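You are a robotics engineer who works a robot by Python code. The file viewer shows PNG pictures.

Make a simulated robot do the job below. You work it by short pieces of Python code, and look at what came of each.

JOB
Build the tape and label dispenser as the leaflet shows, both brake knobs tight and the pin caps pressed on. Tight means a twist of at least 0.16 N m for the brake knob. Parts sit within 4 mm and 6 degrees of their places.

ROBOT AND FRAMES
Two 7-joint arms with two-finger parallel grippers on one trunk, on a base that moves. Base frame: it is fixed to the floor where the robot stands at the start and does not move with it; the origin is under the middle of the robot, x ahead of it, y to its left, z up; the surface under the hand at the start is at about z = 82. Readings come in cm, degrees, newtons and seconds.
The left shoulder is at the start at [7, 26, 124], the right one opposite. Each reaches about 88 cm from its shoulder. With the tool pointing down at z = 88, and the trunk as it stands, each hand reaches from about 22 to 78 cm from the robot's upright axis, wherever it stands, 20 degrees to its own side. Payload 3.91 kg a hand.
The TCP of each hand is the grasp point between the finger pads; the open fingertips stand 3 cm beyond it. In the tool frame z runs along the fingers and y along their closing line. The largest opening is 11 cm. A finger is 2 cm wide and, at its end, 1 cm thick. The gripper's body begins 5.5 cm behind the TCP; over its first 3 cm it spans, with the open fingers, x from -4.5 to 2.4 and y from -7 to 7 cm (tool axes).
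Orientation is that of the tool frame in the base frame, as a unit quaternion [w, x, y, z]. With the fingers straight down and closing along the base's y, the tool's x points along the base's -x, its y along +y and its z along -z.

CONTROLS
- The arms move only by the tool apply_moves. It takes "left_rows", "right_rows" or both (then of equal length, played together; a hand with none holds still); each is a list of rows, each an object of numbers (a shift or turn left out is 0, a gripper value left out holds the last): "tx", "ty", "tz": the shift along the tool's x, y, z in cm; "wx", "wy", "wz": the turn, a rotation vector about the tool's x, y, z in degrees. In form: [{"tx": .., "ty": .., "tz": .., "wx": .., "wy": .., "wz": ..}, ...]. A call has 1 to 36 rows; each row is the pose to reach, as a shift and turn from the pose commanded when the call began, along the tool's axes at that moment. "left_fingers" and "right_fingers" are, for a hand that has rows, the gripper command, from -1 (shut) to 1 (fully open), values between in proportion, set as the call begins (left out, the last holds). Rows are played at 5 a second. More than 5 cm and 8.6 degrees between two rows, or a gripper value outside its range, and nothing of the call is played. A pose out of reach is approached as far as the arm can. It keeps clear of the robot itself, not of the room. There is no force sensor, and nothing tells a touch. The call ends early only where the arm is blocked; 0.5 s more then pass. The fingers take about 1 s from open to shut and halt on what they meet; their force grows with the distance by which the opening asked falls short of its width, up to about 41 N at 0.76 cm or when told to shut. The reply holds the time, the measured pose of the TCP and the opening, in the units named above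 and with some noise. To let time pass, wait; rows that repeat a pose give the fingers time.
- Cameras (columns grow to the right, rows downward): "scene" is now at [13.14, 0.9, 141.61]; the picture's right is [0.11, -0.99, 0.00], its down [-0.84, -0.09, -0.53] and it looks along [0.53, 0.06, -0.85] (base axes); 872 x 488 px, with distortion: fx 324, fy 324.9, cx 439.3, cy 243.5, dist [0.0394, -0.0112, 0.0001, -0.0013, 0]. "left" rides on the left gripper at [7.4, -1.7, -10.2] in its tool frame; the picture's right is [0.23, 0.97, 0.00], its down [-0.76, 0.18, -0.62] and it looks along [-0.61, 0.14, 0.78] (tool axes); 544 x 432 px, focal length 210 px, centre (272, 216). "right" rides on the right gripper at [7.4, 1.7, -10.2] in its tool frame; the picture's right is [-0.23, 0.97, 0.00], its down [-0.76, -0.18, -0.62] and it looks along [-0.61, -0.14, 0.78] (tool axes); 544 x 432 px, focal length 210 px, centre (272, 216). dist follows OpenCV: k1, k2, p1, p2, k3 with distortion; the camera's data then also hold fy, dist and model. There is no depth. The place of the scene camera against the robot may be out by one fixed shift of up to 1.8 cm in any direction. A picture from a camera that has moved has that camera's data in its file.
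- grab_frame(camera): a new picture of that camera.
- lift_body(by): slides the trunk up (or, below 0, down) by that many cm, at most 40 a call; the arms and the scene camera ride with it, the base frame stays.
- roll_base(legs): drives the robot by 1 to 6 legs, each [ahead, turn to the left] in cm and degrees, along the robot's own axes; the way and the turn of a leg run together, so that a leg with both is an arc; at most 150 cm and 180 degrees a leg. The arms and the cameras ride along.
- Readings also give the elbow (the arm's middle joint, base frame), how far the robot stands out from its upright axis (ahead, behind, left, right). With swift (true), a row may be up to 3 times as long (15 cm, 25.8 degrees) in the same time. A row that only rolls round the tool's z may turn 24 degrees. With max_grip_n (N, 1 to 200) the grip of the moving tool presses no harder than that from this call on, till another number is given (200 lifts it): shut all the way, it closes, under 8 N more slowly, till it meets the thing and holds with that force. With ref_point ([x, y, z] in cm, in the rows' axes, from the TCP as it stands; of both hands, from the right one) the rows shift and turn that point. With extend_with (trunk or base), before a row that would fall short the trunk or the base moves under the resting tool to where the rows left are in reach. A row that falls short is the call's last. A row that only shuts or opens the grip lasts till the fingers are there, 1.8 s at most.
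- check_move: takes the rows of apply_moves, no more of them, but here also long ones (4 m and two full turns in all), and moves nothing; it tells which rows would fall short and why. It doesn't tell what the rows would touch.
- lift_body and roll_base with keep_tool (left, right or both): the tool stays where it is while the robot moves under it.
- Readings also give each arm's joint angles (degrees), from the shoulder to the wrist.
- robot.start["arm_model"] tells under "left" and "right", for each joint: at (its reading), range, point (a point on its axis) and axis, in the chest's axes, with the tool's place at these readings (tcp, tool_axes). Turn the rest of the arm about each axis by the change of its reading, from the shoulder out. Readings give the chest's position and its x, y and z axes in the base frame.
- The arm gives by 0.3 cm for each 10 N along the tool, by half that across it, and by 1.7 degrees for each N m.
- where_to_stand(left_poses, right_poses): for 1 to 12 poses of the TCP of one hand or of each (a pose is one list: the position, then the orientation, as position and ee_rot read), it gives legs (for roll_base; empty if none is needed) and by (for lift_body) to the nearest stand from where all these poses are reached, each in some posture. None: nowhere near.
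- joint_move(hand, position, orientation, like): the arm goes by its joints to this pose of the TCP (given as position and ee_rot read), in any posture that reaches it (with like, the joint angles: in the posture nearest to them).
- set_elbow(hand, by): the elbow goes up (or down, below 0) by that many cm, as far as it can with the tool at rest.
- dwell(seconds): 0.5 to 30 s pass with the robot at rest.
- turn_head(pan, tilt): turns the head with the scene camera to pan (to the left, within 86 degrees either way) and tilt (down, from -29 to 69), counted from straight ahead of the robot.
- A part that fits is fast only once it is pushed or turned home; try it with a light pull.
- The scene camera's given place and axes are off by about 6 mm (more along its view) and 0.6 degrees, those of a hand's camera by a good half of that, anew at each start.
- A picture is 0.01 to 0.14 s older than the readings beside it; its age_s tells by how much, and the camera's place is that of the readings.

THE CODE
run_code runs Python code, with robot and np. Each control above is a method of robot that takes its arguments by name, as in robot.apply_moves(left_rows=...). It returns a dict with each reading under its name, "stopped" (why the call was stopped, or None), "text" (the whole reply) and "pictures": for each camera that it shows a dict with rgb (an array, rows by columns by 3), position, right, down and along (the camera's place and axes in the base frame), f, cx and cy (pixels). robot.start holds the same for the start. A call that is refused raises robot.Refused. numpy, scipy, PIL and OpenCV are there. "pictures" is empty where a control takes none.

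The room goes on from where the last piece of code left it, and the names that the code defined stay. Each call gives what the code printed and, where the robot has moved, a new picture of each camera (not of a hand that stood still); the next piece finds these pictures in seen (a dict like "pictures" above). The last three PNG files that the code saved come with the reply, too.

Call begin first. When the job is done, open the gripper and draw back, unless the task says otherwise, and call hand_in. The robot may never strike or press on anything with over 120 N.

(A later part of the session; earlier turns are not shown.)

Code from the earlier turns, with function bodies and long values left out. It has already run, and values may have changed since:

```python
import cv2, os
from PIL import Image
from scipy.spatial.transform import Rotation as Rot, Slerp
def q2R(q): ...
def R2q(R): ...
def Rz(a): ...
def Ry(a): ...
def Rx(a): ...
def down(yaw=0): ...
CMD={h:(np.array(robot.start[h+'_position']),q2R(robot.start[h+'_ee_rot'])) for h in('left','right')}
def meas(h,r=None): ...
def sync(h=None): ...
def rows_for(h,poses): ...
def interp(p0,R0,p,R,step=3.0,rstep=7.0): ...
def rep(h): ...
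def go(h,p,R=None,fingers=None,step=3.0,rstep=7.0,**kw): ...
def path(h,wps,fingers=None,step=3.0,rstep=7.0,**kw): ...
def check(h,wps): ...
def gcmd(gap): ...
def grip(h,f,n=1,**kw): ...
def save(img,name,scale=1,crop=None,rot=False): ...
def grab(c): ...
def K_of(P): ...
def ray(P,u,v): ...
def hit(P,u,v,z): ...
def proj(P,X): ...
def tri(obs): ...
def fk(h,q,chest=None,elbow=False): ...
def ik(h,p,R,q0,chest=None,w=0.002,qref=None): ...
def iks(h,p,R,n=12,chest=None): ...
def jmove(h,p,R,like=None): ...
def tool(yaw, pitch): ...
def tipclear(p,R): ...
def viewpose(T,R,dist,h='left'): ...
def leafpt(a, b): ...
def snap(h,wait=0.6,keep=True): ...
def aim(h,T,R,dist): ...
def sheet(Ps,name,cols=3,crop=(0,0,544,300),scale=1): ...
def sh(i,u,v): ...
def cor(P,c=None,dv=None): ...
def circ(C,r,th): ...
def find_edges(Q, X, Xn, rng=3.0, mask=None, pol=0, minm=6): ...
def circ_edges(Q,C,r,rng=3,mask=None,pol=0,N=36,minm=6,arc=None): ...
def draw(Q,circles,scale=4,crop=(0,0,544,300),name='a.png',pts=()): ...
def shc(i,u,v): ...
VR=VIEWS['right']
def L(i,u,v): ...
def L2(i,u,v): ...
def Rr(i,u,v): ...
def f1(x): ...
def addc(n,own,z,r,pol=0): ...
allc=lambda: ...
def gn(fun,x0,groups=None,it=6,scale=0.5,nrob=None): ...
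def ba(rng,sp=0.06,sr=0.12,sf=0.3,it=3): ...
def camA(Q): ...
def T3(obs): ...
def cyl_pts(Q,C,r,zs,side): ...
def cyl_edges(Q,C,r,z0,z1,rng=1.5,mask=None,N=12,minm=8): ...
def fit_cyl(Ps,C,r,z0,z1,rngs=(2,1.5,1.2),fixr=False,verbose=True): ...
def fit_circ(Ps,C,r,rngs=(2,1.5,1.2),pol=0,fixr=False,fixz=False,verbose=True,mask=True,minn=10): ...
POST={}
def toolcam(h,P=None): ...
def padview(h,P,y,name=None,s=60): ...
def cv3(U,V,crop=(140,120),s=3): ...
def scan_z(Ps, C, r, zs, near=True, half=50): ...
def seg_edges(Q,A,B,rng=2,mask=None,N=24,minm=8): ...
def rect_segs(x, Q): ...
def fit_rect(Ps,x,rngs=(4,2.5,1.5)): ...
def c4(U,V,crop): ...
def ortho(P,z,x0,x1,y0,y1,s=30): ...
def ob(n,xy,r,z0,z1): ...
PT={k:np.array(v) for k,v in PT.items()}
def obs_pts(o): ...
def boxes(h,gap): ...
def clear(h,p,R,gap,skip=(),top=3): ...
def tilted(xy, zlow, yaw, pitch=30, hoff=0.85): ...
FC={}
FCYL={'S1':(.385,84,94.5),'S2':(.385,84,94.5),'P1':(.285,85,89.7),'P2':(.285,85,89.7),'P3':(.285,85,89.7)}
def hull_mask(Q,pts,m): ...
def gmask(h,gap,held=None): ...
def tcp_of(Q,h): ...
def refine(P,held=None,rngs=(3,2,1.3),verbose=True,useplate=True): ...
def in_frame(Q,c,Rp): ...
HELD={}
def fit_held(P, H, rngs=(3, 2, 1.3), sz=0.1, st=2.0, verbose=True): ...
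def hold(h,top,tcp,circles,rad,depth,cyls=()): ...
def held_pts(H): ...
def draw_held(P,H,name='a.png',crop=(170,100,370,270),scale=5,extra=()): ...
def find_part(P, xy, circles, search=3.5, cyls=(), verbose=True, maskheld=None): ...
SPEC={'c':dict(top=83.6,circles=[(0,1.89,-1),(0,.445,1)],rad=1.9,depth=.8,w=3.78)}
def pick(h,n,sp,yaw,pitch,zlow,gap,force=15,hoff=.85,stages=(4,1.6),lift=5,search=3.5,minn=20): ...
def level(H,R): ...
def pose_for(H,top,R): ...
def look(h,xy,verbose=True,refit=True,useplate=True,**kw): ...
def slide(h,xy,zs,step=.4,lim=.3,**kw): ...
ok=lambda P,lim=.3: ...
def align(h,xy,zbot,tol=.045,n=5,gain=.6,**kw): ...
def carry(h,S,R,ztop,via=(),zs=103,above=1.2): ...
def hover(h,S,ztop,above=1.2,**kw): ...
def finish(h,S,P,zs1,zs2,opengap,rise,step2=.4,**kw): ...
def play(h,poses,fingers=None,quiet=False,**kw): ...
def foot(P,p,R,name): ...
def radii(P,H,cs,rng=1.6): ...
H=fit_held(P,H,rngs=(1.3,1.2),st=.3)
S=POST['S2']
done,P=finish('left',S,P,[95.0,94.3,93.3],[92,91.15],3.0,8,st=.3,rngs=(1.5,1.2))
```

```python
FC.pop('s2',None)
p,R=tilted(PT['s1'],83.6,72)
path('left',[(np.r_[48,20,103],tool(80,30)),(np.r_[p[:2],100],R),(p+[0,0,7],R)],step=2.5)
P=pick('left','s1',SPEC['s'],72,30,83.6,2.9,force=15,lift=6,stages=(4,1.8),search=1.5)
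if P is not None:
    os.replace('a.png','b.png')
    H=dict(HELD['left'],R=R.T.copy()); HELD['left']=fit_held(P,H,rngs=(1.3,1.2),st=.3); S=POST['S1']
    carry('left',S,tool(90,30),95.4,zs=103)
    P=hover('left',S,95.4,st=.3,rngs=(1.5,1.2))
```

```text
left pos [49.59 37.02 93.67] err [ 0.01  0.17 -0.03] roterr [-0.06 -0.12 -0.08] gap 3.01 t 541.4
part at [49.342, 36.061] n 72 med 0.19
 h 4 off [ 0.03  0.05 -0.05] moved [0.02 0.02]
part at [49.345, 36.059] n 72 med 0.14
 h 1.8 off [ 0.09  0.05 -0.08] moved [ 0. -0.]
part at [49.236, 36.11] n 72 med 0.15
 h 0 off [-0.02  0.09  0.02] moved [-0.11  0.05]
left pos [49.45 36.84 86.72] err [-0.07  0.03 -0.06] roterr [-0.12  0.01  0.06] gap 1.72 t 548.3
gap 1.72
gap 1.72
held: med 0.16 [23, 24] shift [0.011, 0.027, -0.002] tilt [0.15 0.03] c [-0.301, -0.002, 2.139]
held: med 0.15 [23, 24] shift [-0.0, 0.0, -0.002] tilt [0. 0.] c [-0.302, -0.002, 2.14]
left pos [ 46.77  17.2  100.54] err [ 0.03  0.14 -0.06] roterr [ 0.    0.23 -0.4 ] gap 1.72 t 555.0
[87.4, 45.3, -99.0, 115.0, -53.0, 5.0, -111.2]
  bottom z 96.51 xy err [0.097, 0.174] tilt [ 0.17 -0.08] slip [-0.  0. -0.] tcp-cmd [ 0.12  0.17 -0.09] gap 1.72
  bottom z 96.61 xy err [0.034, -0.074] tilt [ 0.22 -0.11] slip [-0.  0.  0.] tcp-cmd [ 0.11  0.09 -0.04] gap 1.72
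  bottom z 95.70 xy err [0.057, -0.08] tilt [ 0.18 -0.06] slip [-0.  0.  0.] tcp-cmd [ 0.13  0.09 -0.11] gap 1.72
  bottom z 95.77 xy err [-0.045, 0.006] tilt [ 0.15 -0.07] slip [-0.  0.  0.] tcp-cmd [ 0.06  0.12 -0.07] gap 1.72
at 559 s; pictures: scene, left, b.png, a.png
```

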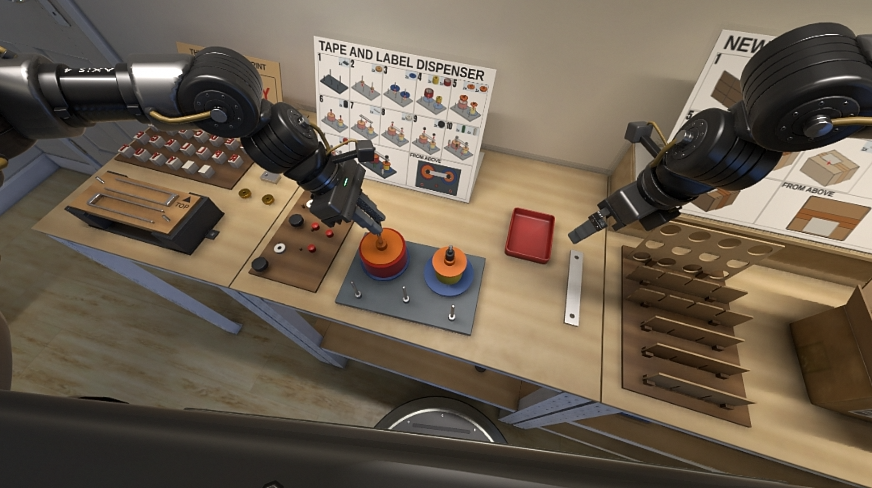

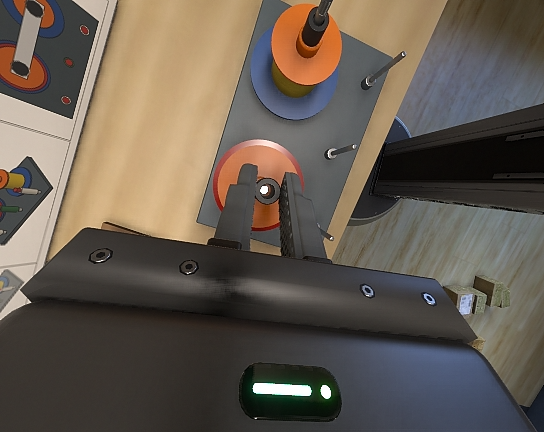

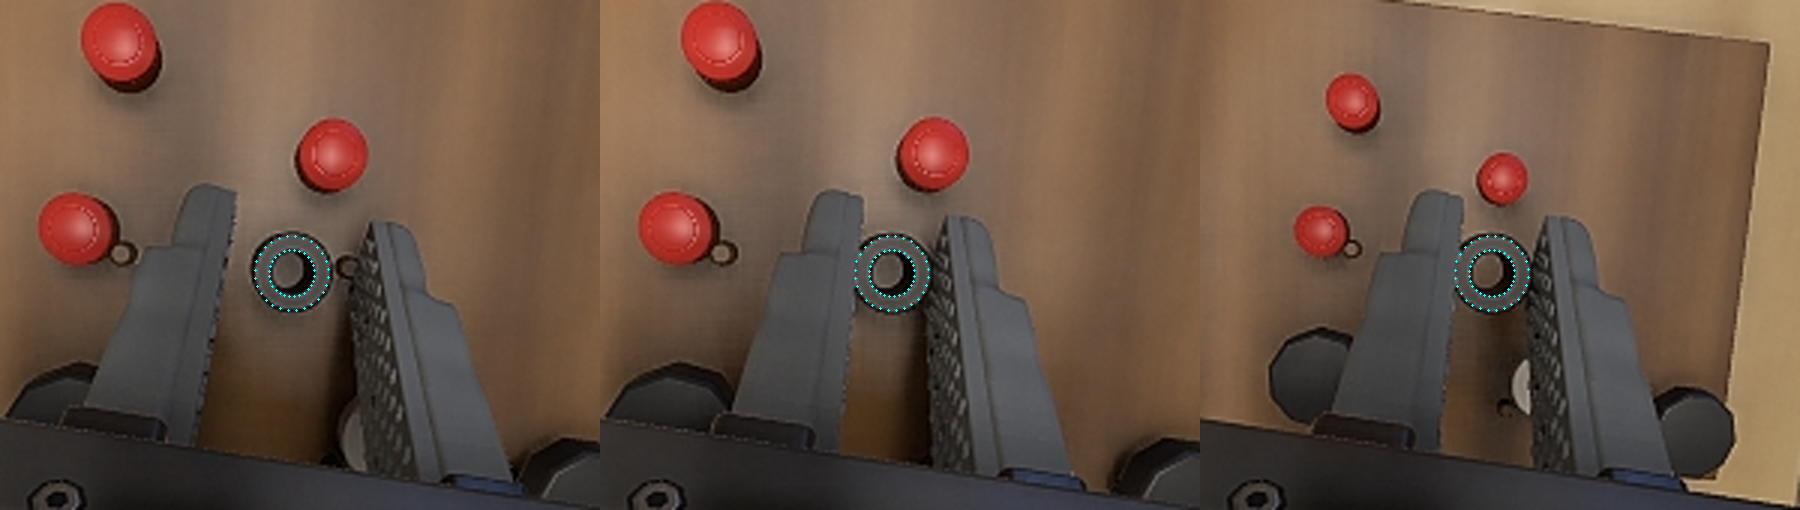

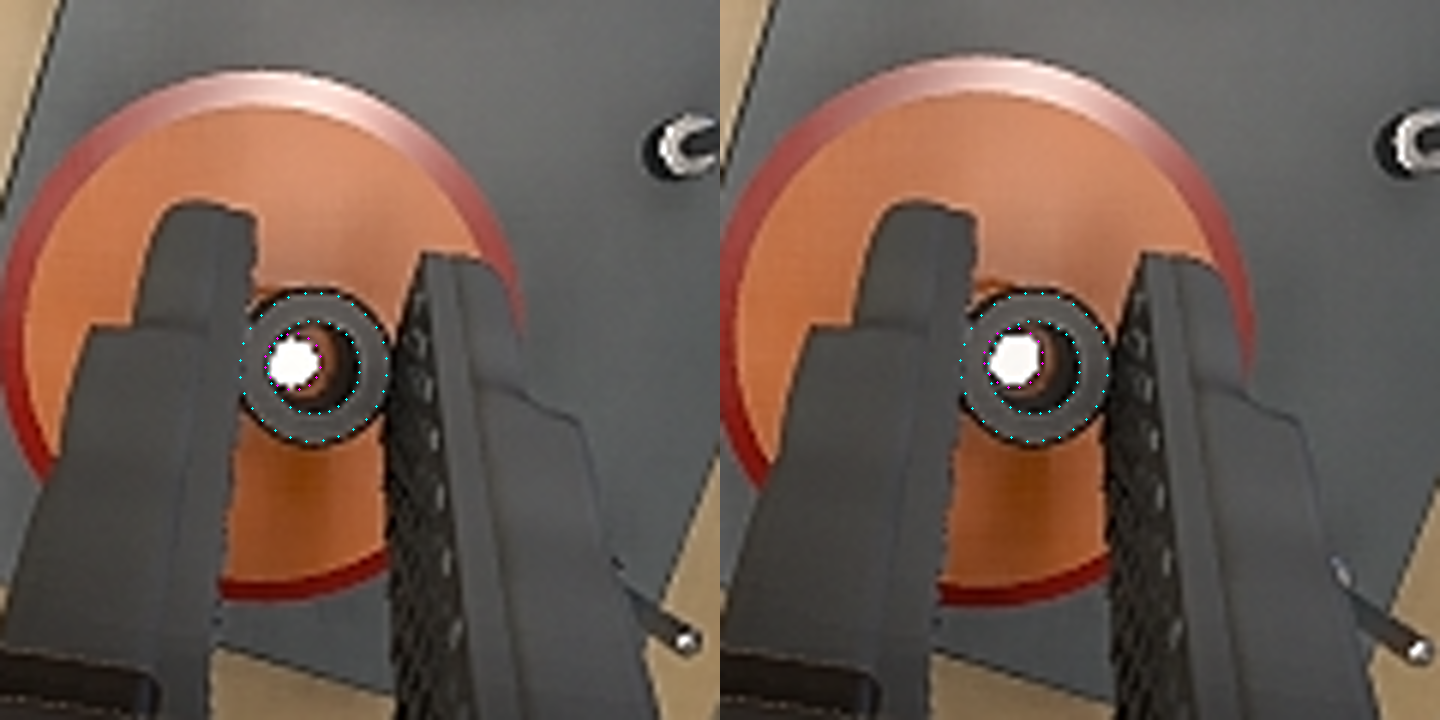

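```python
done,P=finish('left',S,P,[95.0,94.3,93.3],[92,91.15],3.0,8,st=.3,rngs=(1.5,1.2))
if done:
    ob('s1',S,.9,91,93.03); FCYL.pop('S1'); FC.pop('s1',None)
    go('left',[48,38,104],tool(120,20),step=2.5)
M=(POST['S1']+POST['S2'])/2; print(M)
for pitch in(0,10):
  for z in(99,96):
    q,e=ik('right',np.r_[M[:2],z],tool(262.2,pitch),[90,0,-105,80,-60,0,-80]); print(pitch,z,q.round(0),round(e,2))
  q,e=ik('right',np.r_[45.6,-25.5,85.2],tool(169.8,pitch),[90,20,-105,100,-60,0,0]); print(pitch,q.round(0),round(e,2))
```

```text
bottom z 94.96 xy err [0.021, -0.025] tilt [ 0.21 -0.12] slip [-0.01  0.01 -0.01] tcp-cmd [ 0.11  0.09 -0.07] gap 1.72
  bottom z 94.27 xy err [-0.003, -0.042] tilt [ 0.21 -0.1 ] slip [-0.01  0.01 -0.01] tcp-cmd [ 0.1   0.06 -0.06] gap 1.72
  bottom z 93.32 xy err [-0.022, 0.01] tilt [ 0.26 -0.12] slip [-0.01  0.   -0.01] tcp-cmd [ 0.08  0.09 -0.  ] gap 1.72
  bottom z 91.99 xy err [0.041, 0.032] tilt [ 0.23 -0.11] slip [-0.01  0.01  0.01] tcp-cmd [ 0.12  0.11 -0.03] gap 1.72
  bottom z 91.18 xy err [-0.038, 0.009] tilt [ 0.19 -0.12] slip [-0.    0.01  0.01] tcp-cmd [0.06 0.11 0.01] gap 1.72
left pos [46.72 16.97 95.25] err [0.06 0.02 0.09] roterr [-0.07  0.16  0.29] gap 3.01 t 568.5
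left pos [ 46.68  16.99 103.32] err [0.02 0.04 0.16] roterr [0.   0.04 0.16] gap 3.01 t 570.1
refine med 0.13 {'b2': 22, 'oS': 30, 'oL': 16, 'P2': 32, 'P3': 31, 'pl0': 23, 'pl1': 12, 'pl2': 20, 'pl3': 21} tcp-cmd [0.068, 0.103, -0.048] rot [0.07 0.17 0.08] dv [ 0.03  0.03  0.03  0.03  0.01 -0.03]
left pos [ 47.96  38.07 104.06] err [-0.04  0.07  0.06] roterr [ 0.1  -0.    0.06] gap 3.01 t 573.1
[45.77  9.13 95.4 ]
0 99 [ 102.  -16. -114.   83.  -64.   15.  -72.] 0.0
0 96 [  97.  -17. -114.   80.  -65.   11.  -74.] 0.0
0 [  83.   34. -115.  105.  -63.  -13.  -11.] 0.0
10 99 [  99.   -8. -109.   91.  -60.    5.  -72.] 0.0
10 96 [  94.   -8. -109.   88.  -60.    2.  -75.] 0.0
10 [  81.   36. -115.  111.  -63.  -28.   -7.] 0.0
at 573 s; pictures: scene, left, a.png
```

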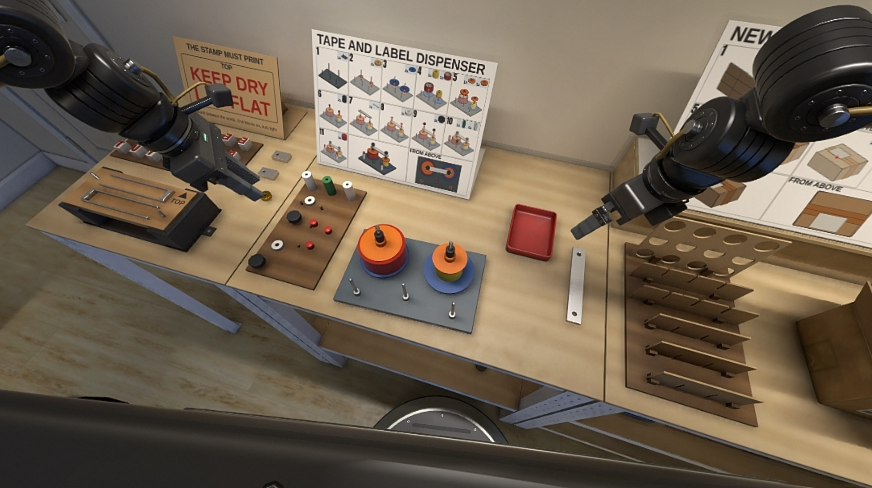

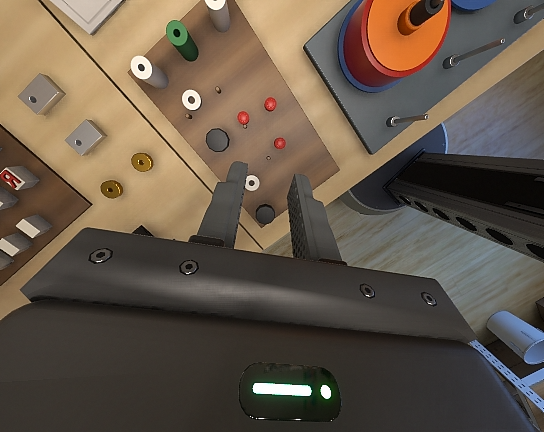

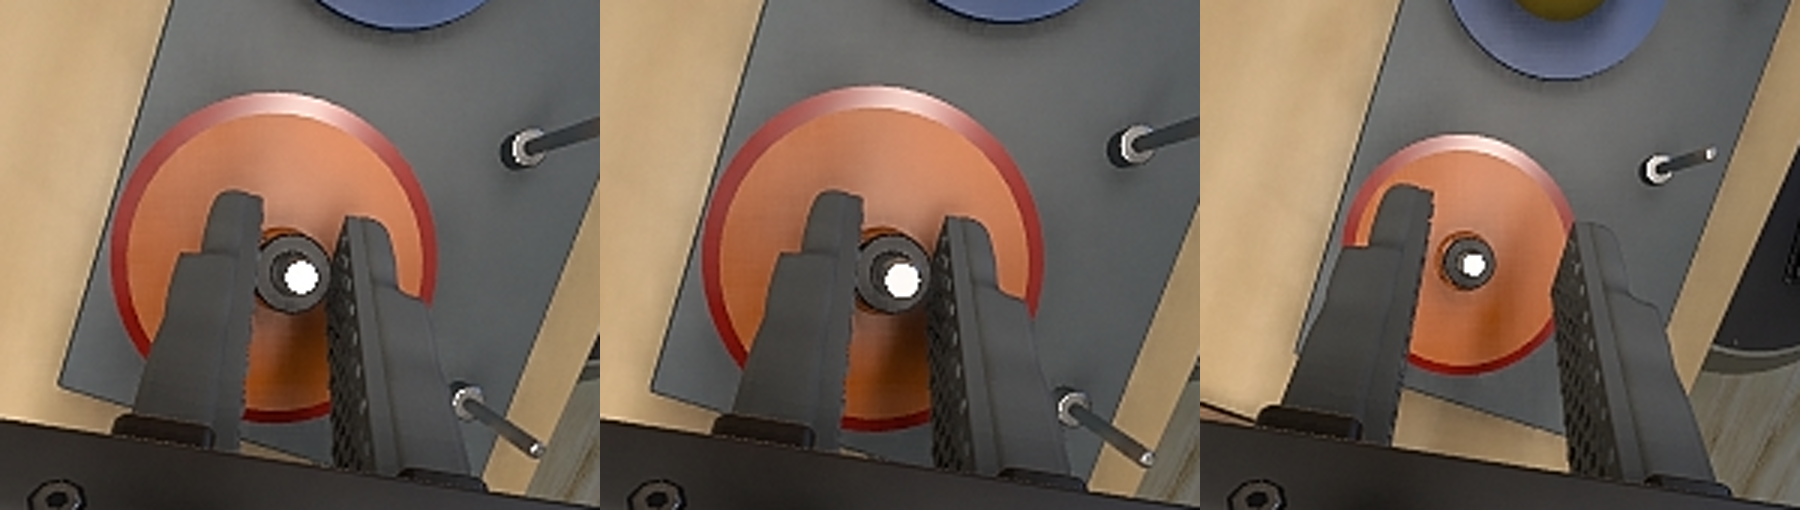

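```python
STR=fit_rect(VR,[45.62,-25.53,-10.24,8.6,1.2,82.63,82.05],rngs=(3,2,1.5))
for u,v in((625,243),(628,388),(640,268),(646,325),(651,378)): print(hit(seen['scene'],u,v,82.6))
pS=np.r_[45.62,-25.53,82.05+.12+3]; RS=tool(169.76,0)
go('right',pS+[0,0,9],RS,fingers=gcmd(4.2),step=2.5)
P=snap('right',keep=False); refine(P); Pa=P
a=draw(cor(P),[((38.515,-24.247,82.63),.47),((52.727,-26.814,82.63),.47)],2.5)
```

```text
[45.642, -25.532, -10.249, 8.983, 1.377, 82.718, 82.644] 692 0.12
[ 57.2  -37.08  82.6 ]
[ 26.02 -31.58  82.6 ]
[ 50.96 -39.03  82.6 ]
[ 38.12 -37.4   82.6 ]
[ 28.21 -36.    82.6 ]
right pos [ 45.47 -25.57  94.07] err [-0.15 -0.04 -0.1 ] roterr [-0.    0.   -0.09] gap 6.13 t 575.1
refine med 0.26 {'b2': 25, 'oS': 28, 'P1': 9, 'P2': 9, 'pl0': 12, 'pl2': 7, 'pl3': 26} tcp-cmd [-0.097, 0.043, -0.065] rot [-0.03  0.09  0.1 ] dv [-0.07  0.09  0.06 -0.09  0.05 -0.11]
at 576 s; pictures: scene, right, a.png
```

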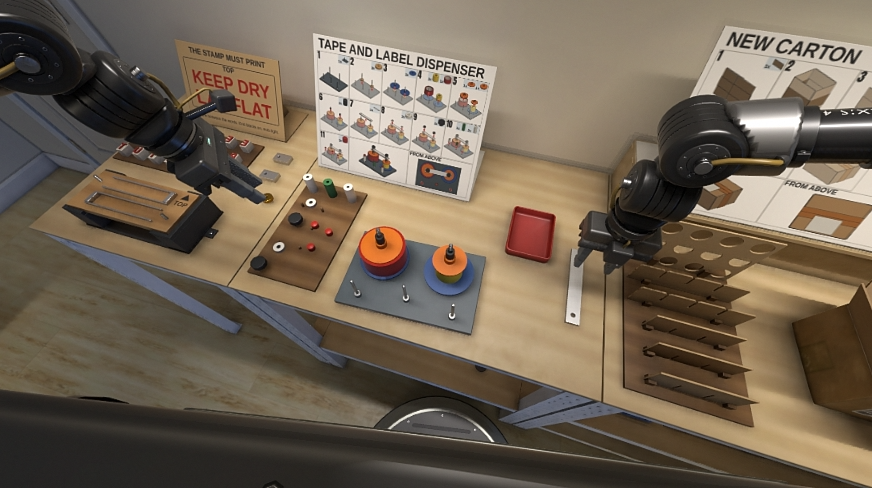

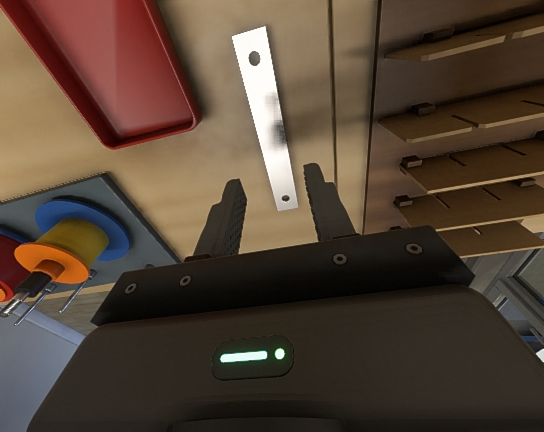

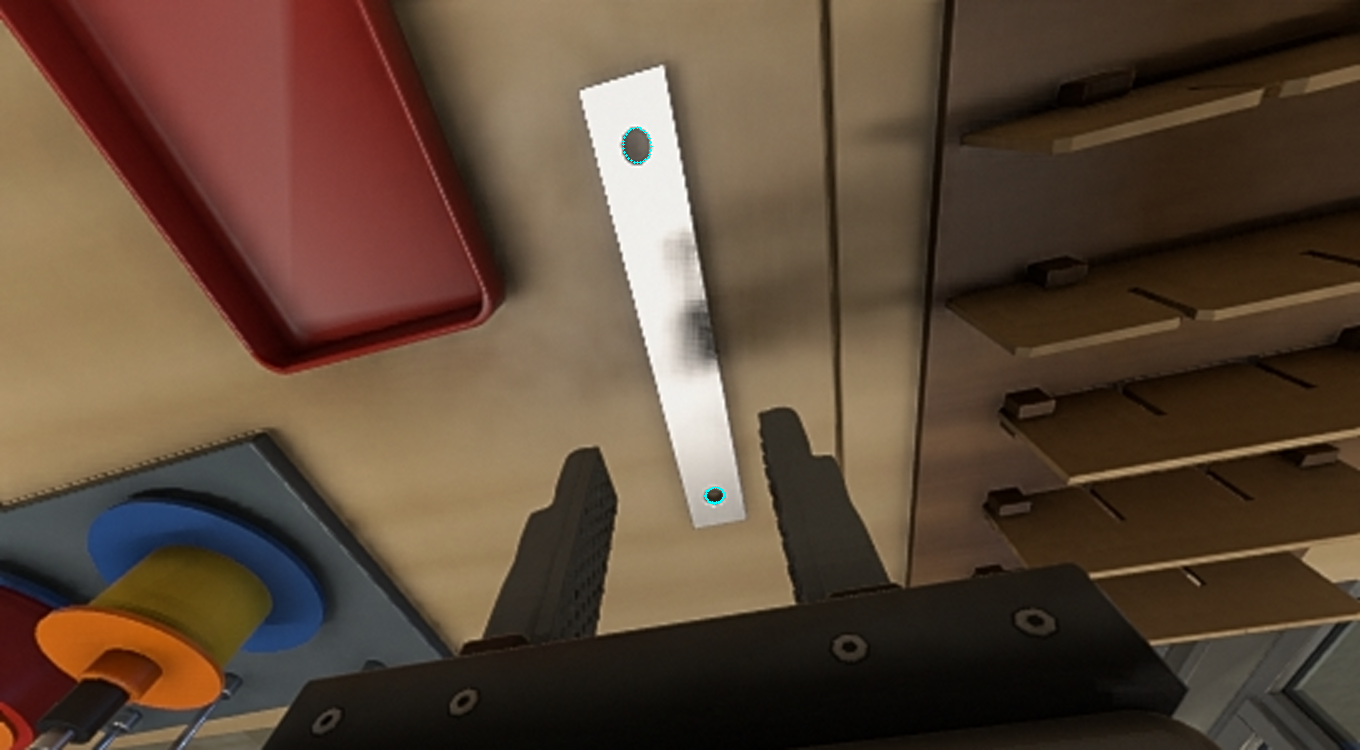

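```python
HL=7.2
def fit_strip(Qt,c,Rp,mask,sig,rngs=(3,2,1.3),verbose=True):
    x=np.zeros(6)
    def pose(x): return c+Rp@x[:3], Rp@Rot.from_rotvec(x[3:],degrees=True).as_matrix()
    segs=[((-9,s*1.385,0),(9,s*1.385,0)) for s in(1,-1)]+[((s*8.99,-1.3,0),(s*8.99,1.3,0)) for s in(1,-1)]
    for rng in rngs:
        Q=in_frame(Qt,*pose(x)); Xs=[];Es=[];cnt=[]
        for k,(A,B) in enumerate(segs):
            A=np.array(A);B=np.array(B); e=seg_edges(Q,A,B,rng,mask,N=50 if k<2 else 10); cnt.append(len(e))
            if len(e): Xs.append(A+(B-A)*e[:,:1]);Es.append(e[:,1:5])
        for s in(1,-1):
            e=circ_edges(Q,(s*HL,0,0),.465,min(rng,2.2),mask,0,N=32); cnt.append(len(e))
            if len(e)>8: Xs.append(circ((s*HL,0,0),.465,e[:,0]));Es.append(e[:,1:5])
        X=np.vstack(Xs);E=np.vstack(Es)
        f=lambda x:np.r_[((proj(in_frame(Qt,*pose(x)),X)-E[:,:2])*E[:,2:4]).sum(1),x/np.array(sig)*0.7]
        x,res,Cv=gn(f,x,it=3,scale=max(.3,rng/4),nrob=len(X))
    if verbose: print('strip med %.2f'%np.median(np.abs(res[:len(X)])),cnt,'delta',x.round(3).tolist())
    return pose(x)
def draw_strip(Qt,c,Rp,scale=3,crop=(170,0,400,270)):
    Q=in_frame(Qt,c,Rp); return draw(Q,[((s*HL,0,0),.465) for s in(1,-1)],scale,crop,None,pts=[(a,b,0) for a in(-9,-4,0,4,9) for b in(-1.385,1.385)])
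cS=np.array([45.63,-25.53,82.68]); RSt=Rz(-10.24); good=True; ims=[]
for hgt in(4,1.5,0):
    off=P['tcp'][0]-P['cmd'][0]
    go('right',np.r_[cS[:2],85.2+hgt]-off,RS,step=1.5 if hgt else .4,quiet=True)
    P=snap('right',keep=False); tcp=refine(P)
    c2,R2=fit_strip(cor(P),cS,RSt,gmask('right',P['gap']),[1,1,.02,.05,.05,2]); ims.append(draw_strip(cor(P),c2,R2,2.5))
    if np.linalg.norm(c2-cS)>.35 or (tcp[0]-P['cmd'][0])[2]>.25: good=False; break
    cS[:2]=c2[:2]
Image.fromarray(np.hstack(ims)).save('a.png'); print(good,tcp[0])
```

```text
refine med 0.48 {'b2': 13, 'oS': 16, 'P2': 10, 'pl0': 6, 'pl3': 17} tcp-cmd [-0.058, 0.058, 0.034] rot [-0.02 -0.03  0.11] dv [-0.09 -0.    0.06 -0.05  0.05 -0.1 ]
strip med 0.18 [50, 47, 10, 10, 29, 32] delta [0.02, 0.063, 0.003, -0.0, -0.002, 0.035]
refine med 0.23 {'b2': 10, 'oS': 10, 'P2': 11, 'pl3': 11} tcp-cmd [-0.03, -0.075, 0.049] rot [-0.1  -0.11  0.05] dv [-0.08 -0.03 -0.03  0.02 -0.01 -0.08]
strip med 0.21 [43, 45, 10, 0, 30, 7] delta [0.024, -0.094, 0.003, 0.0, -0.004, 0.016]
refine med 0.62 {'b2': 9, 'P2': 20, 'pl3': 11} tcp-cmd [-0.074, 0.049, -0.009] rot [ 0.04 -0.09  0.17] dv [-0.04 -0.02  0.08 -0.03 -0.   -0.02]
strip med 0.19 [40, 41, 10, 0, 23, 0] delta [-0.033, 0.134, 0.001, -0.0, -0.003, 0.17]
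True [ 45.62 -25.44  85.14]
at 581 s; pictures: scene, right, a.png
```

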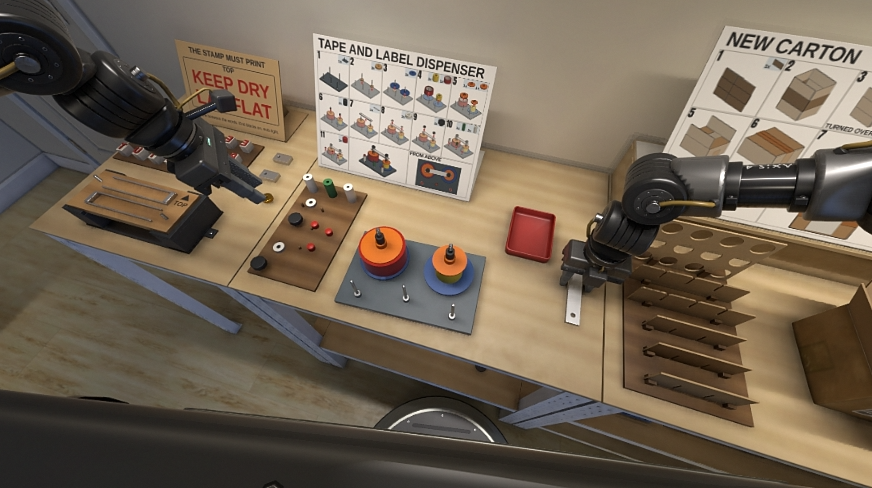

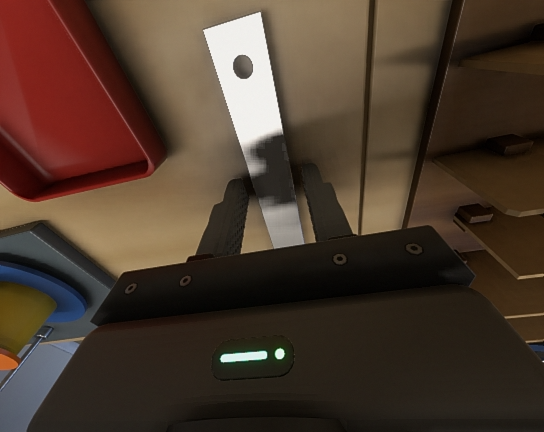

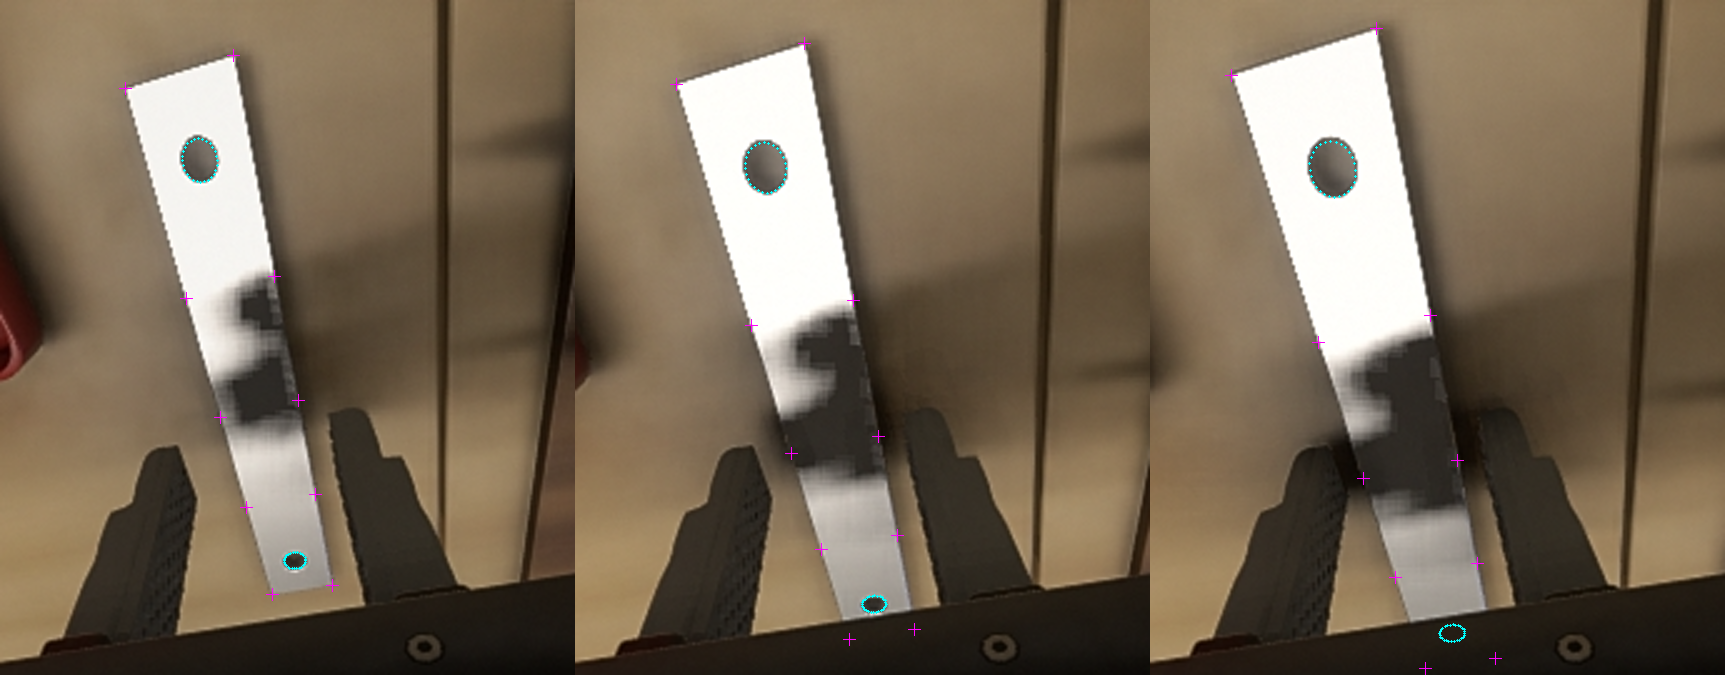

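```python
grip('right',-1,n=2,max_grip_n=30)
p,R=tcp; cH=R.T@(c2-p); RH=R.T@R2; cH[1]=0
p0=CMD['right'][0]; go('right',p0+[0,0,.6],step=.3,quiet=True); go('right',p0+[0,0,6],step=1.5)
P=snap('right',keep=False); m=gmask('right',P['gap'])
cH,RH=fit_strip(toolcam('right',P),cH,RH,m,[.3,.3,.1,1,1,1]); print(cH,Rot.from_matrix(RS@RH@Rz(10.24)).as_rotvec(degrees=True))
Q=in_frame(toolcam('right',P),cH,RH); x=np.array([HL,0,.48])
for k in range(2):
    e=circ_edges(Q,(x[0],x[1],0),x[2],2,None,0); x,res,_=gn(lambda x:((proj(Q,circ((x[0],x[1],0),x[2],e[:,0]))-e[:,1:3])*e[:,3:5]).sum(1),x,it=5,scale=.3)
print('hole',x.round(3).tolist())
Image.fromarray(draw_strip(toolcam('right',P),cH,RH,4)).save('a.png')
```

```text
right pos [ 45.76 -25.51  85.14] err [ 0.06 -0.02 -0.01] roterr [-0.1   0.12  0.14] gap 2.71 t 582.2
right pos [ 45.72 -25.49  91.28] err [0.02 0.   0.13] roterr [-0.11  0.01  0.14] gap 2.71 t 584.3
strip med 0.17 [30, 19, 10, 0, 23, 0] delta [-0.038, 0.015, 0.01, -0.122, -0.228, 0.092]
[-0.01 -0.01  2.45] [-0.2  -0.12  0.09]
hole [7.236, -0.009, 0.507]
at 585 s; pictures: scene, right, a.png
```

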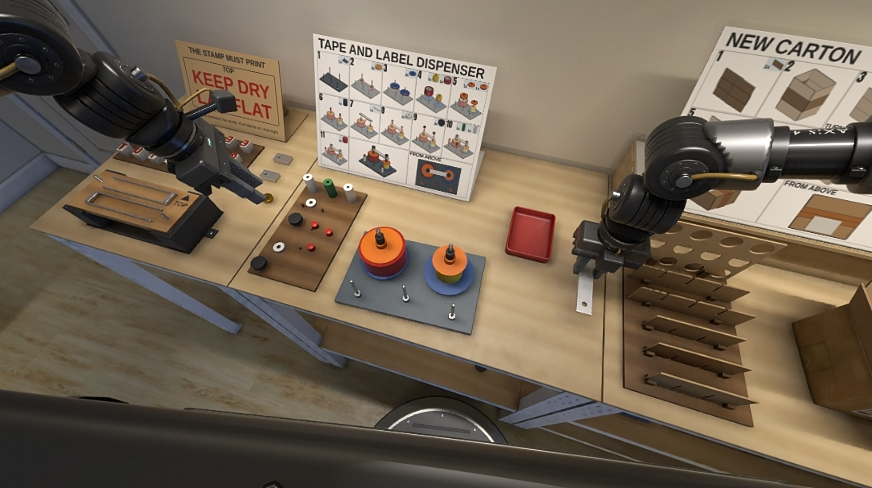

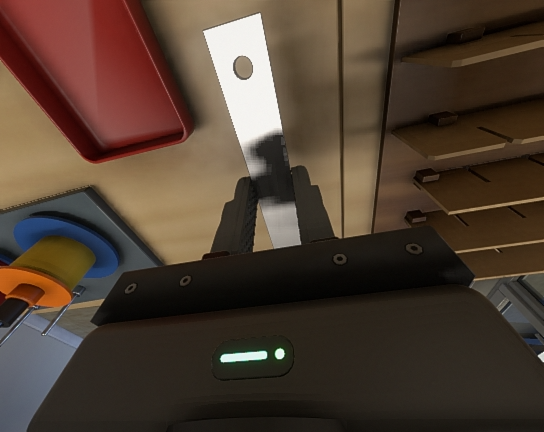

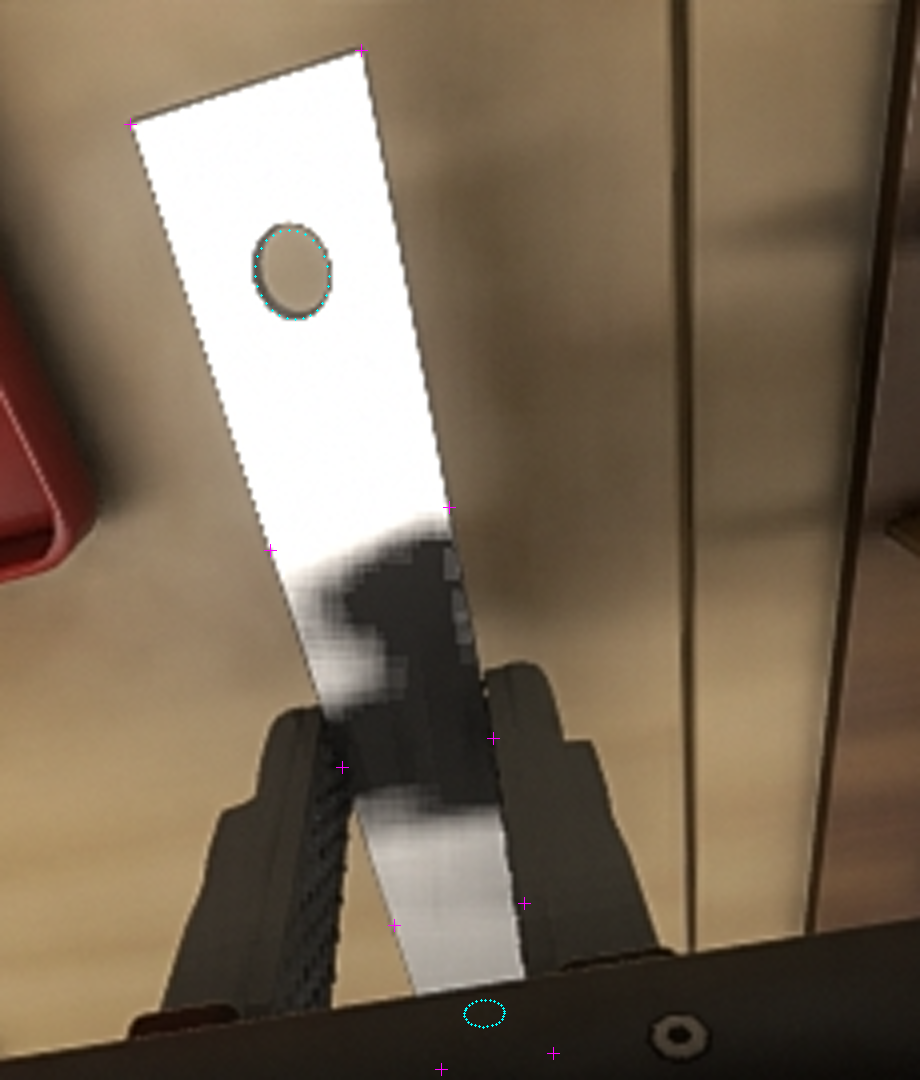

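```python
cH=cH+RH@[.03,-.005,0]; dS=(POST['S1']-POST['S2']); azS=np.degrees(np.arctan2(dS[1],dS[0])); RW=Rz(azS); TH=.6
def strip_pose(zbot):
    R=RW@RH.T; return np.r_[M[:2],zbot+TH]-R@cH,R
spts=lambda c,Rp:np.array([[a,b,z] for a in(-9,9) for b in(-1.4,1.4) for z in(0,-TH)])@Rp.T+c
def look_strip():
    P=snap('right',keep=False); m=gmask('right',P['gap'])
    c,Rp=fit_strip(toolcam('right',P),cH,RH,m,[.1,.1,.05,.3,.5,.5],rngs=(2,1.3),verbose=False)
    p,R=refine(P,spts(cH,RH),verbose=False); cw=p+R@cH; Rw=R@RH
    e1=cw+Rw@[7.193,0,-TH]; e2=cw+Rw@[-7.193,0,-TH]
    print('  z %.2f %.2f'%(e1[2],e2[2]),'err1',(e1-POST['S1'])[:2].round(3).tolist(),'err2',(e2-POST['S2'])[:2].round(3).tolist(),'tcp-cmd',p-P['cmd'][0],'slip',RH.T@(c-cH),Rot.from_matrix(RH.T@Rp).as_rotvec(degrees=True))
    P.update(e1=e1,e2=e2,cw=cw,Rw=Rw); return P
def fix_strip(P,zbot,gain=.6,step=.4):
    e=np.r_[M[:2],0]-(P['e1']+P['e2'])/2; dz=zbot+e[2]; e=e*gain; e[2]=dz
    dR=Rot.from_matrix(RW@P['Rw'].T).as_rotvec()*gain
    go('right',CMD['right'][0]+e,Rot.from_rotvec(dR).as_matrix()@CMD['right'][1],step=step,quiet=True)
p,R=strip_pose(96.6)
wps=[(np.array([48,-19,102.]),RS),(np.array([48,-6,103.]),tool(235,0)),(np.r_[p[:2],103],R),(p,R)]
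check('right',wps+[(p-[0,0,4],R)])
r=path('right',wps,step=2,rstep=6); print(r['right_joint angles'])
P=look_strip(); fix_strip(P,95.8,gain=.9); P=look_strip()
def show_strip(P):
    return draw(cor(P),[(POST['S1'],.385,(255,0,255)),(POST['S2'],.385,(255,0,255)),(P['e1']+[0,0,TH],.5)],4,(170,0,400,270),None)
Image.fromarray(show_strip(P)).save('a.png')
```

```text
every row is in reach
right pos [45.57  8.99 99.57] err [-0.22 -0.12 -0.08] roterr [-0.03 -0.02 -0.05] gap 2.71 t 591.0
[102.5, -16.5, -115.1, 83.4, -62.8, 15.2, -71.2]
  z 96.63 96.65 err1 [0.016, -0.015] err2 [-0.021, -0.009] tcp-cmd [-0.   -0.01  0.04] slip [-0.03  0.01  0.  ] [-0.02  0.04 -0.03]
  z 95.78 95.79 err1 [0.06, -0.048] err2 [0.022, -0.042] tcp-cmd [ 0.04 -0.06  0.02] slip [-0.03  0.01  0.  ] [-0.01  0.05 -0.06]
at 593 s; pictures: scene, right, a.png
```

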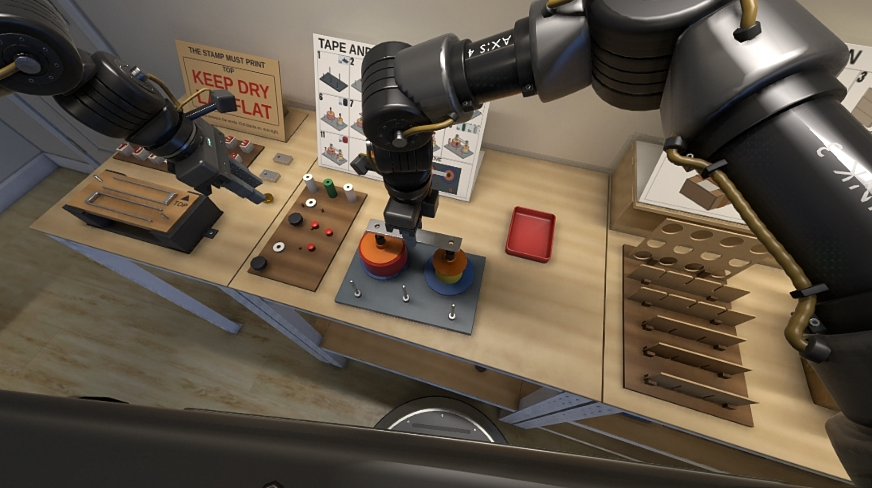

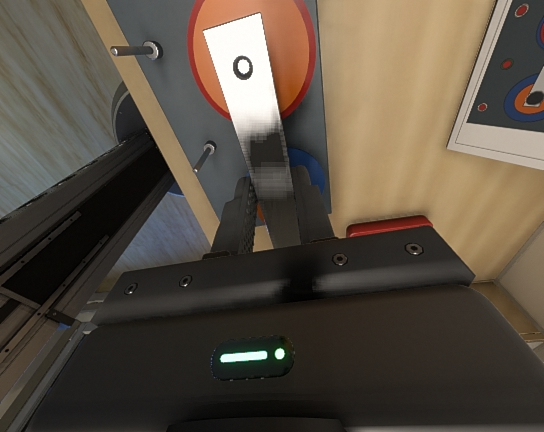

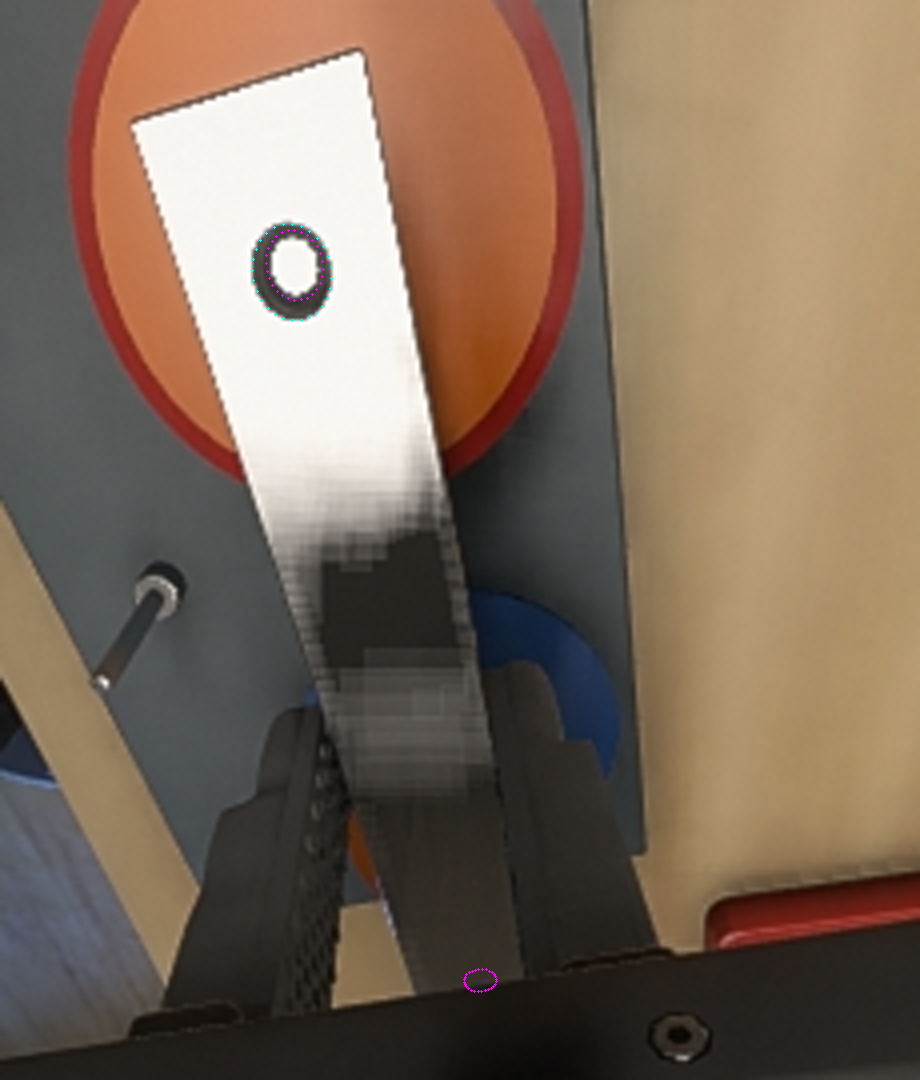

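```python
ims=[]
for z in(95.1,94.4):
    fix_strip(P,z,step=.25); P=look_strip(); ims.append(show_strip(P))
    if (P['tcp'][0]-P['cmd'][0])[2]>.2: break
save(grab('scene'),'b.png',8,(355,205,475,285)); Image.fromarray(np.hstack(ims)).save('a.png')
```

```text
z 95.13 95.14 err1 [-0.035, 0.039] err2 [0.058, 0.027] tcp-cmd [ 0.04 -0.    0.06] slip [-0.03  0.01 -0.  ] [-0.02  0.09 -0.04]
  z 94.33 94.35 err1 [-0.0, 0.005] err2 [-0.034, 0.01] tcp-cmd [ 0.01 -0.01  0.  ] slip [-0.03  0.01  0.  ] [-0.01  0.05 -0.13]
at 596 s; pictures: scene, right, b.png, a.png
```

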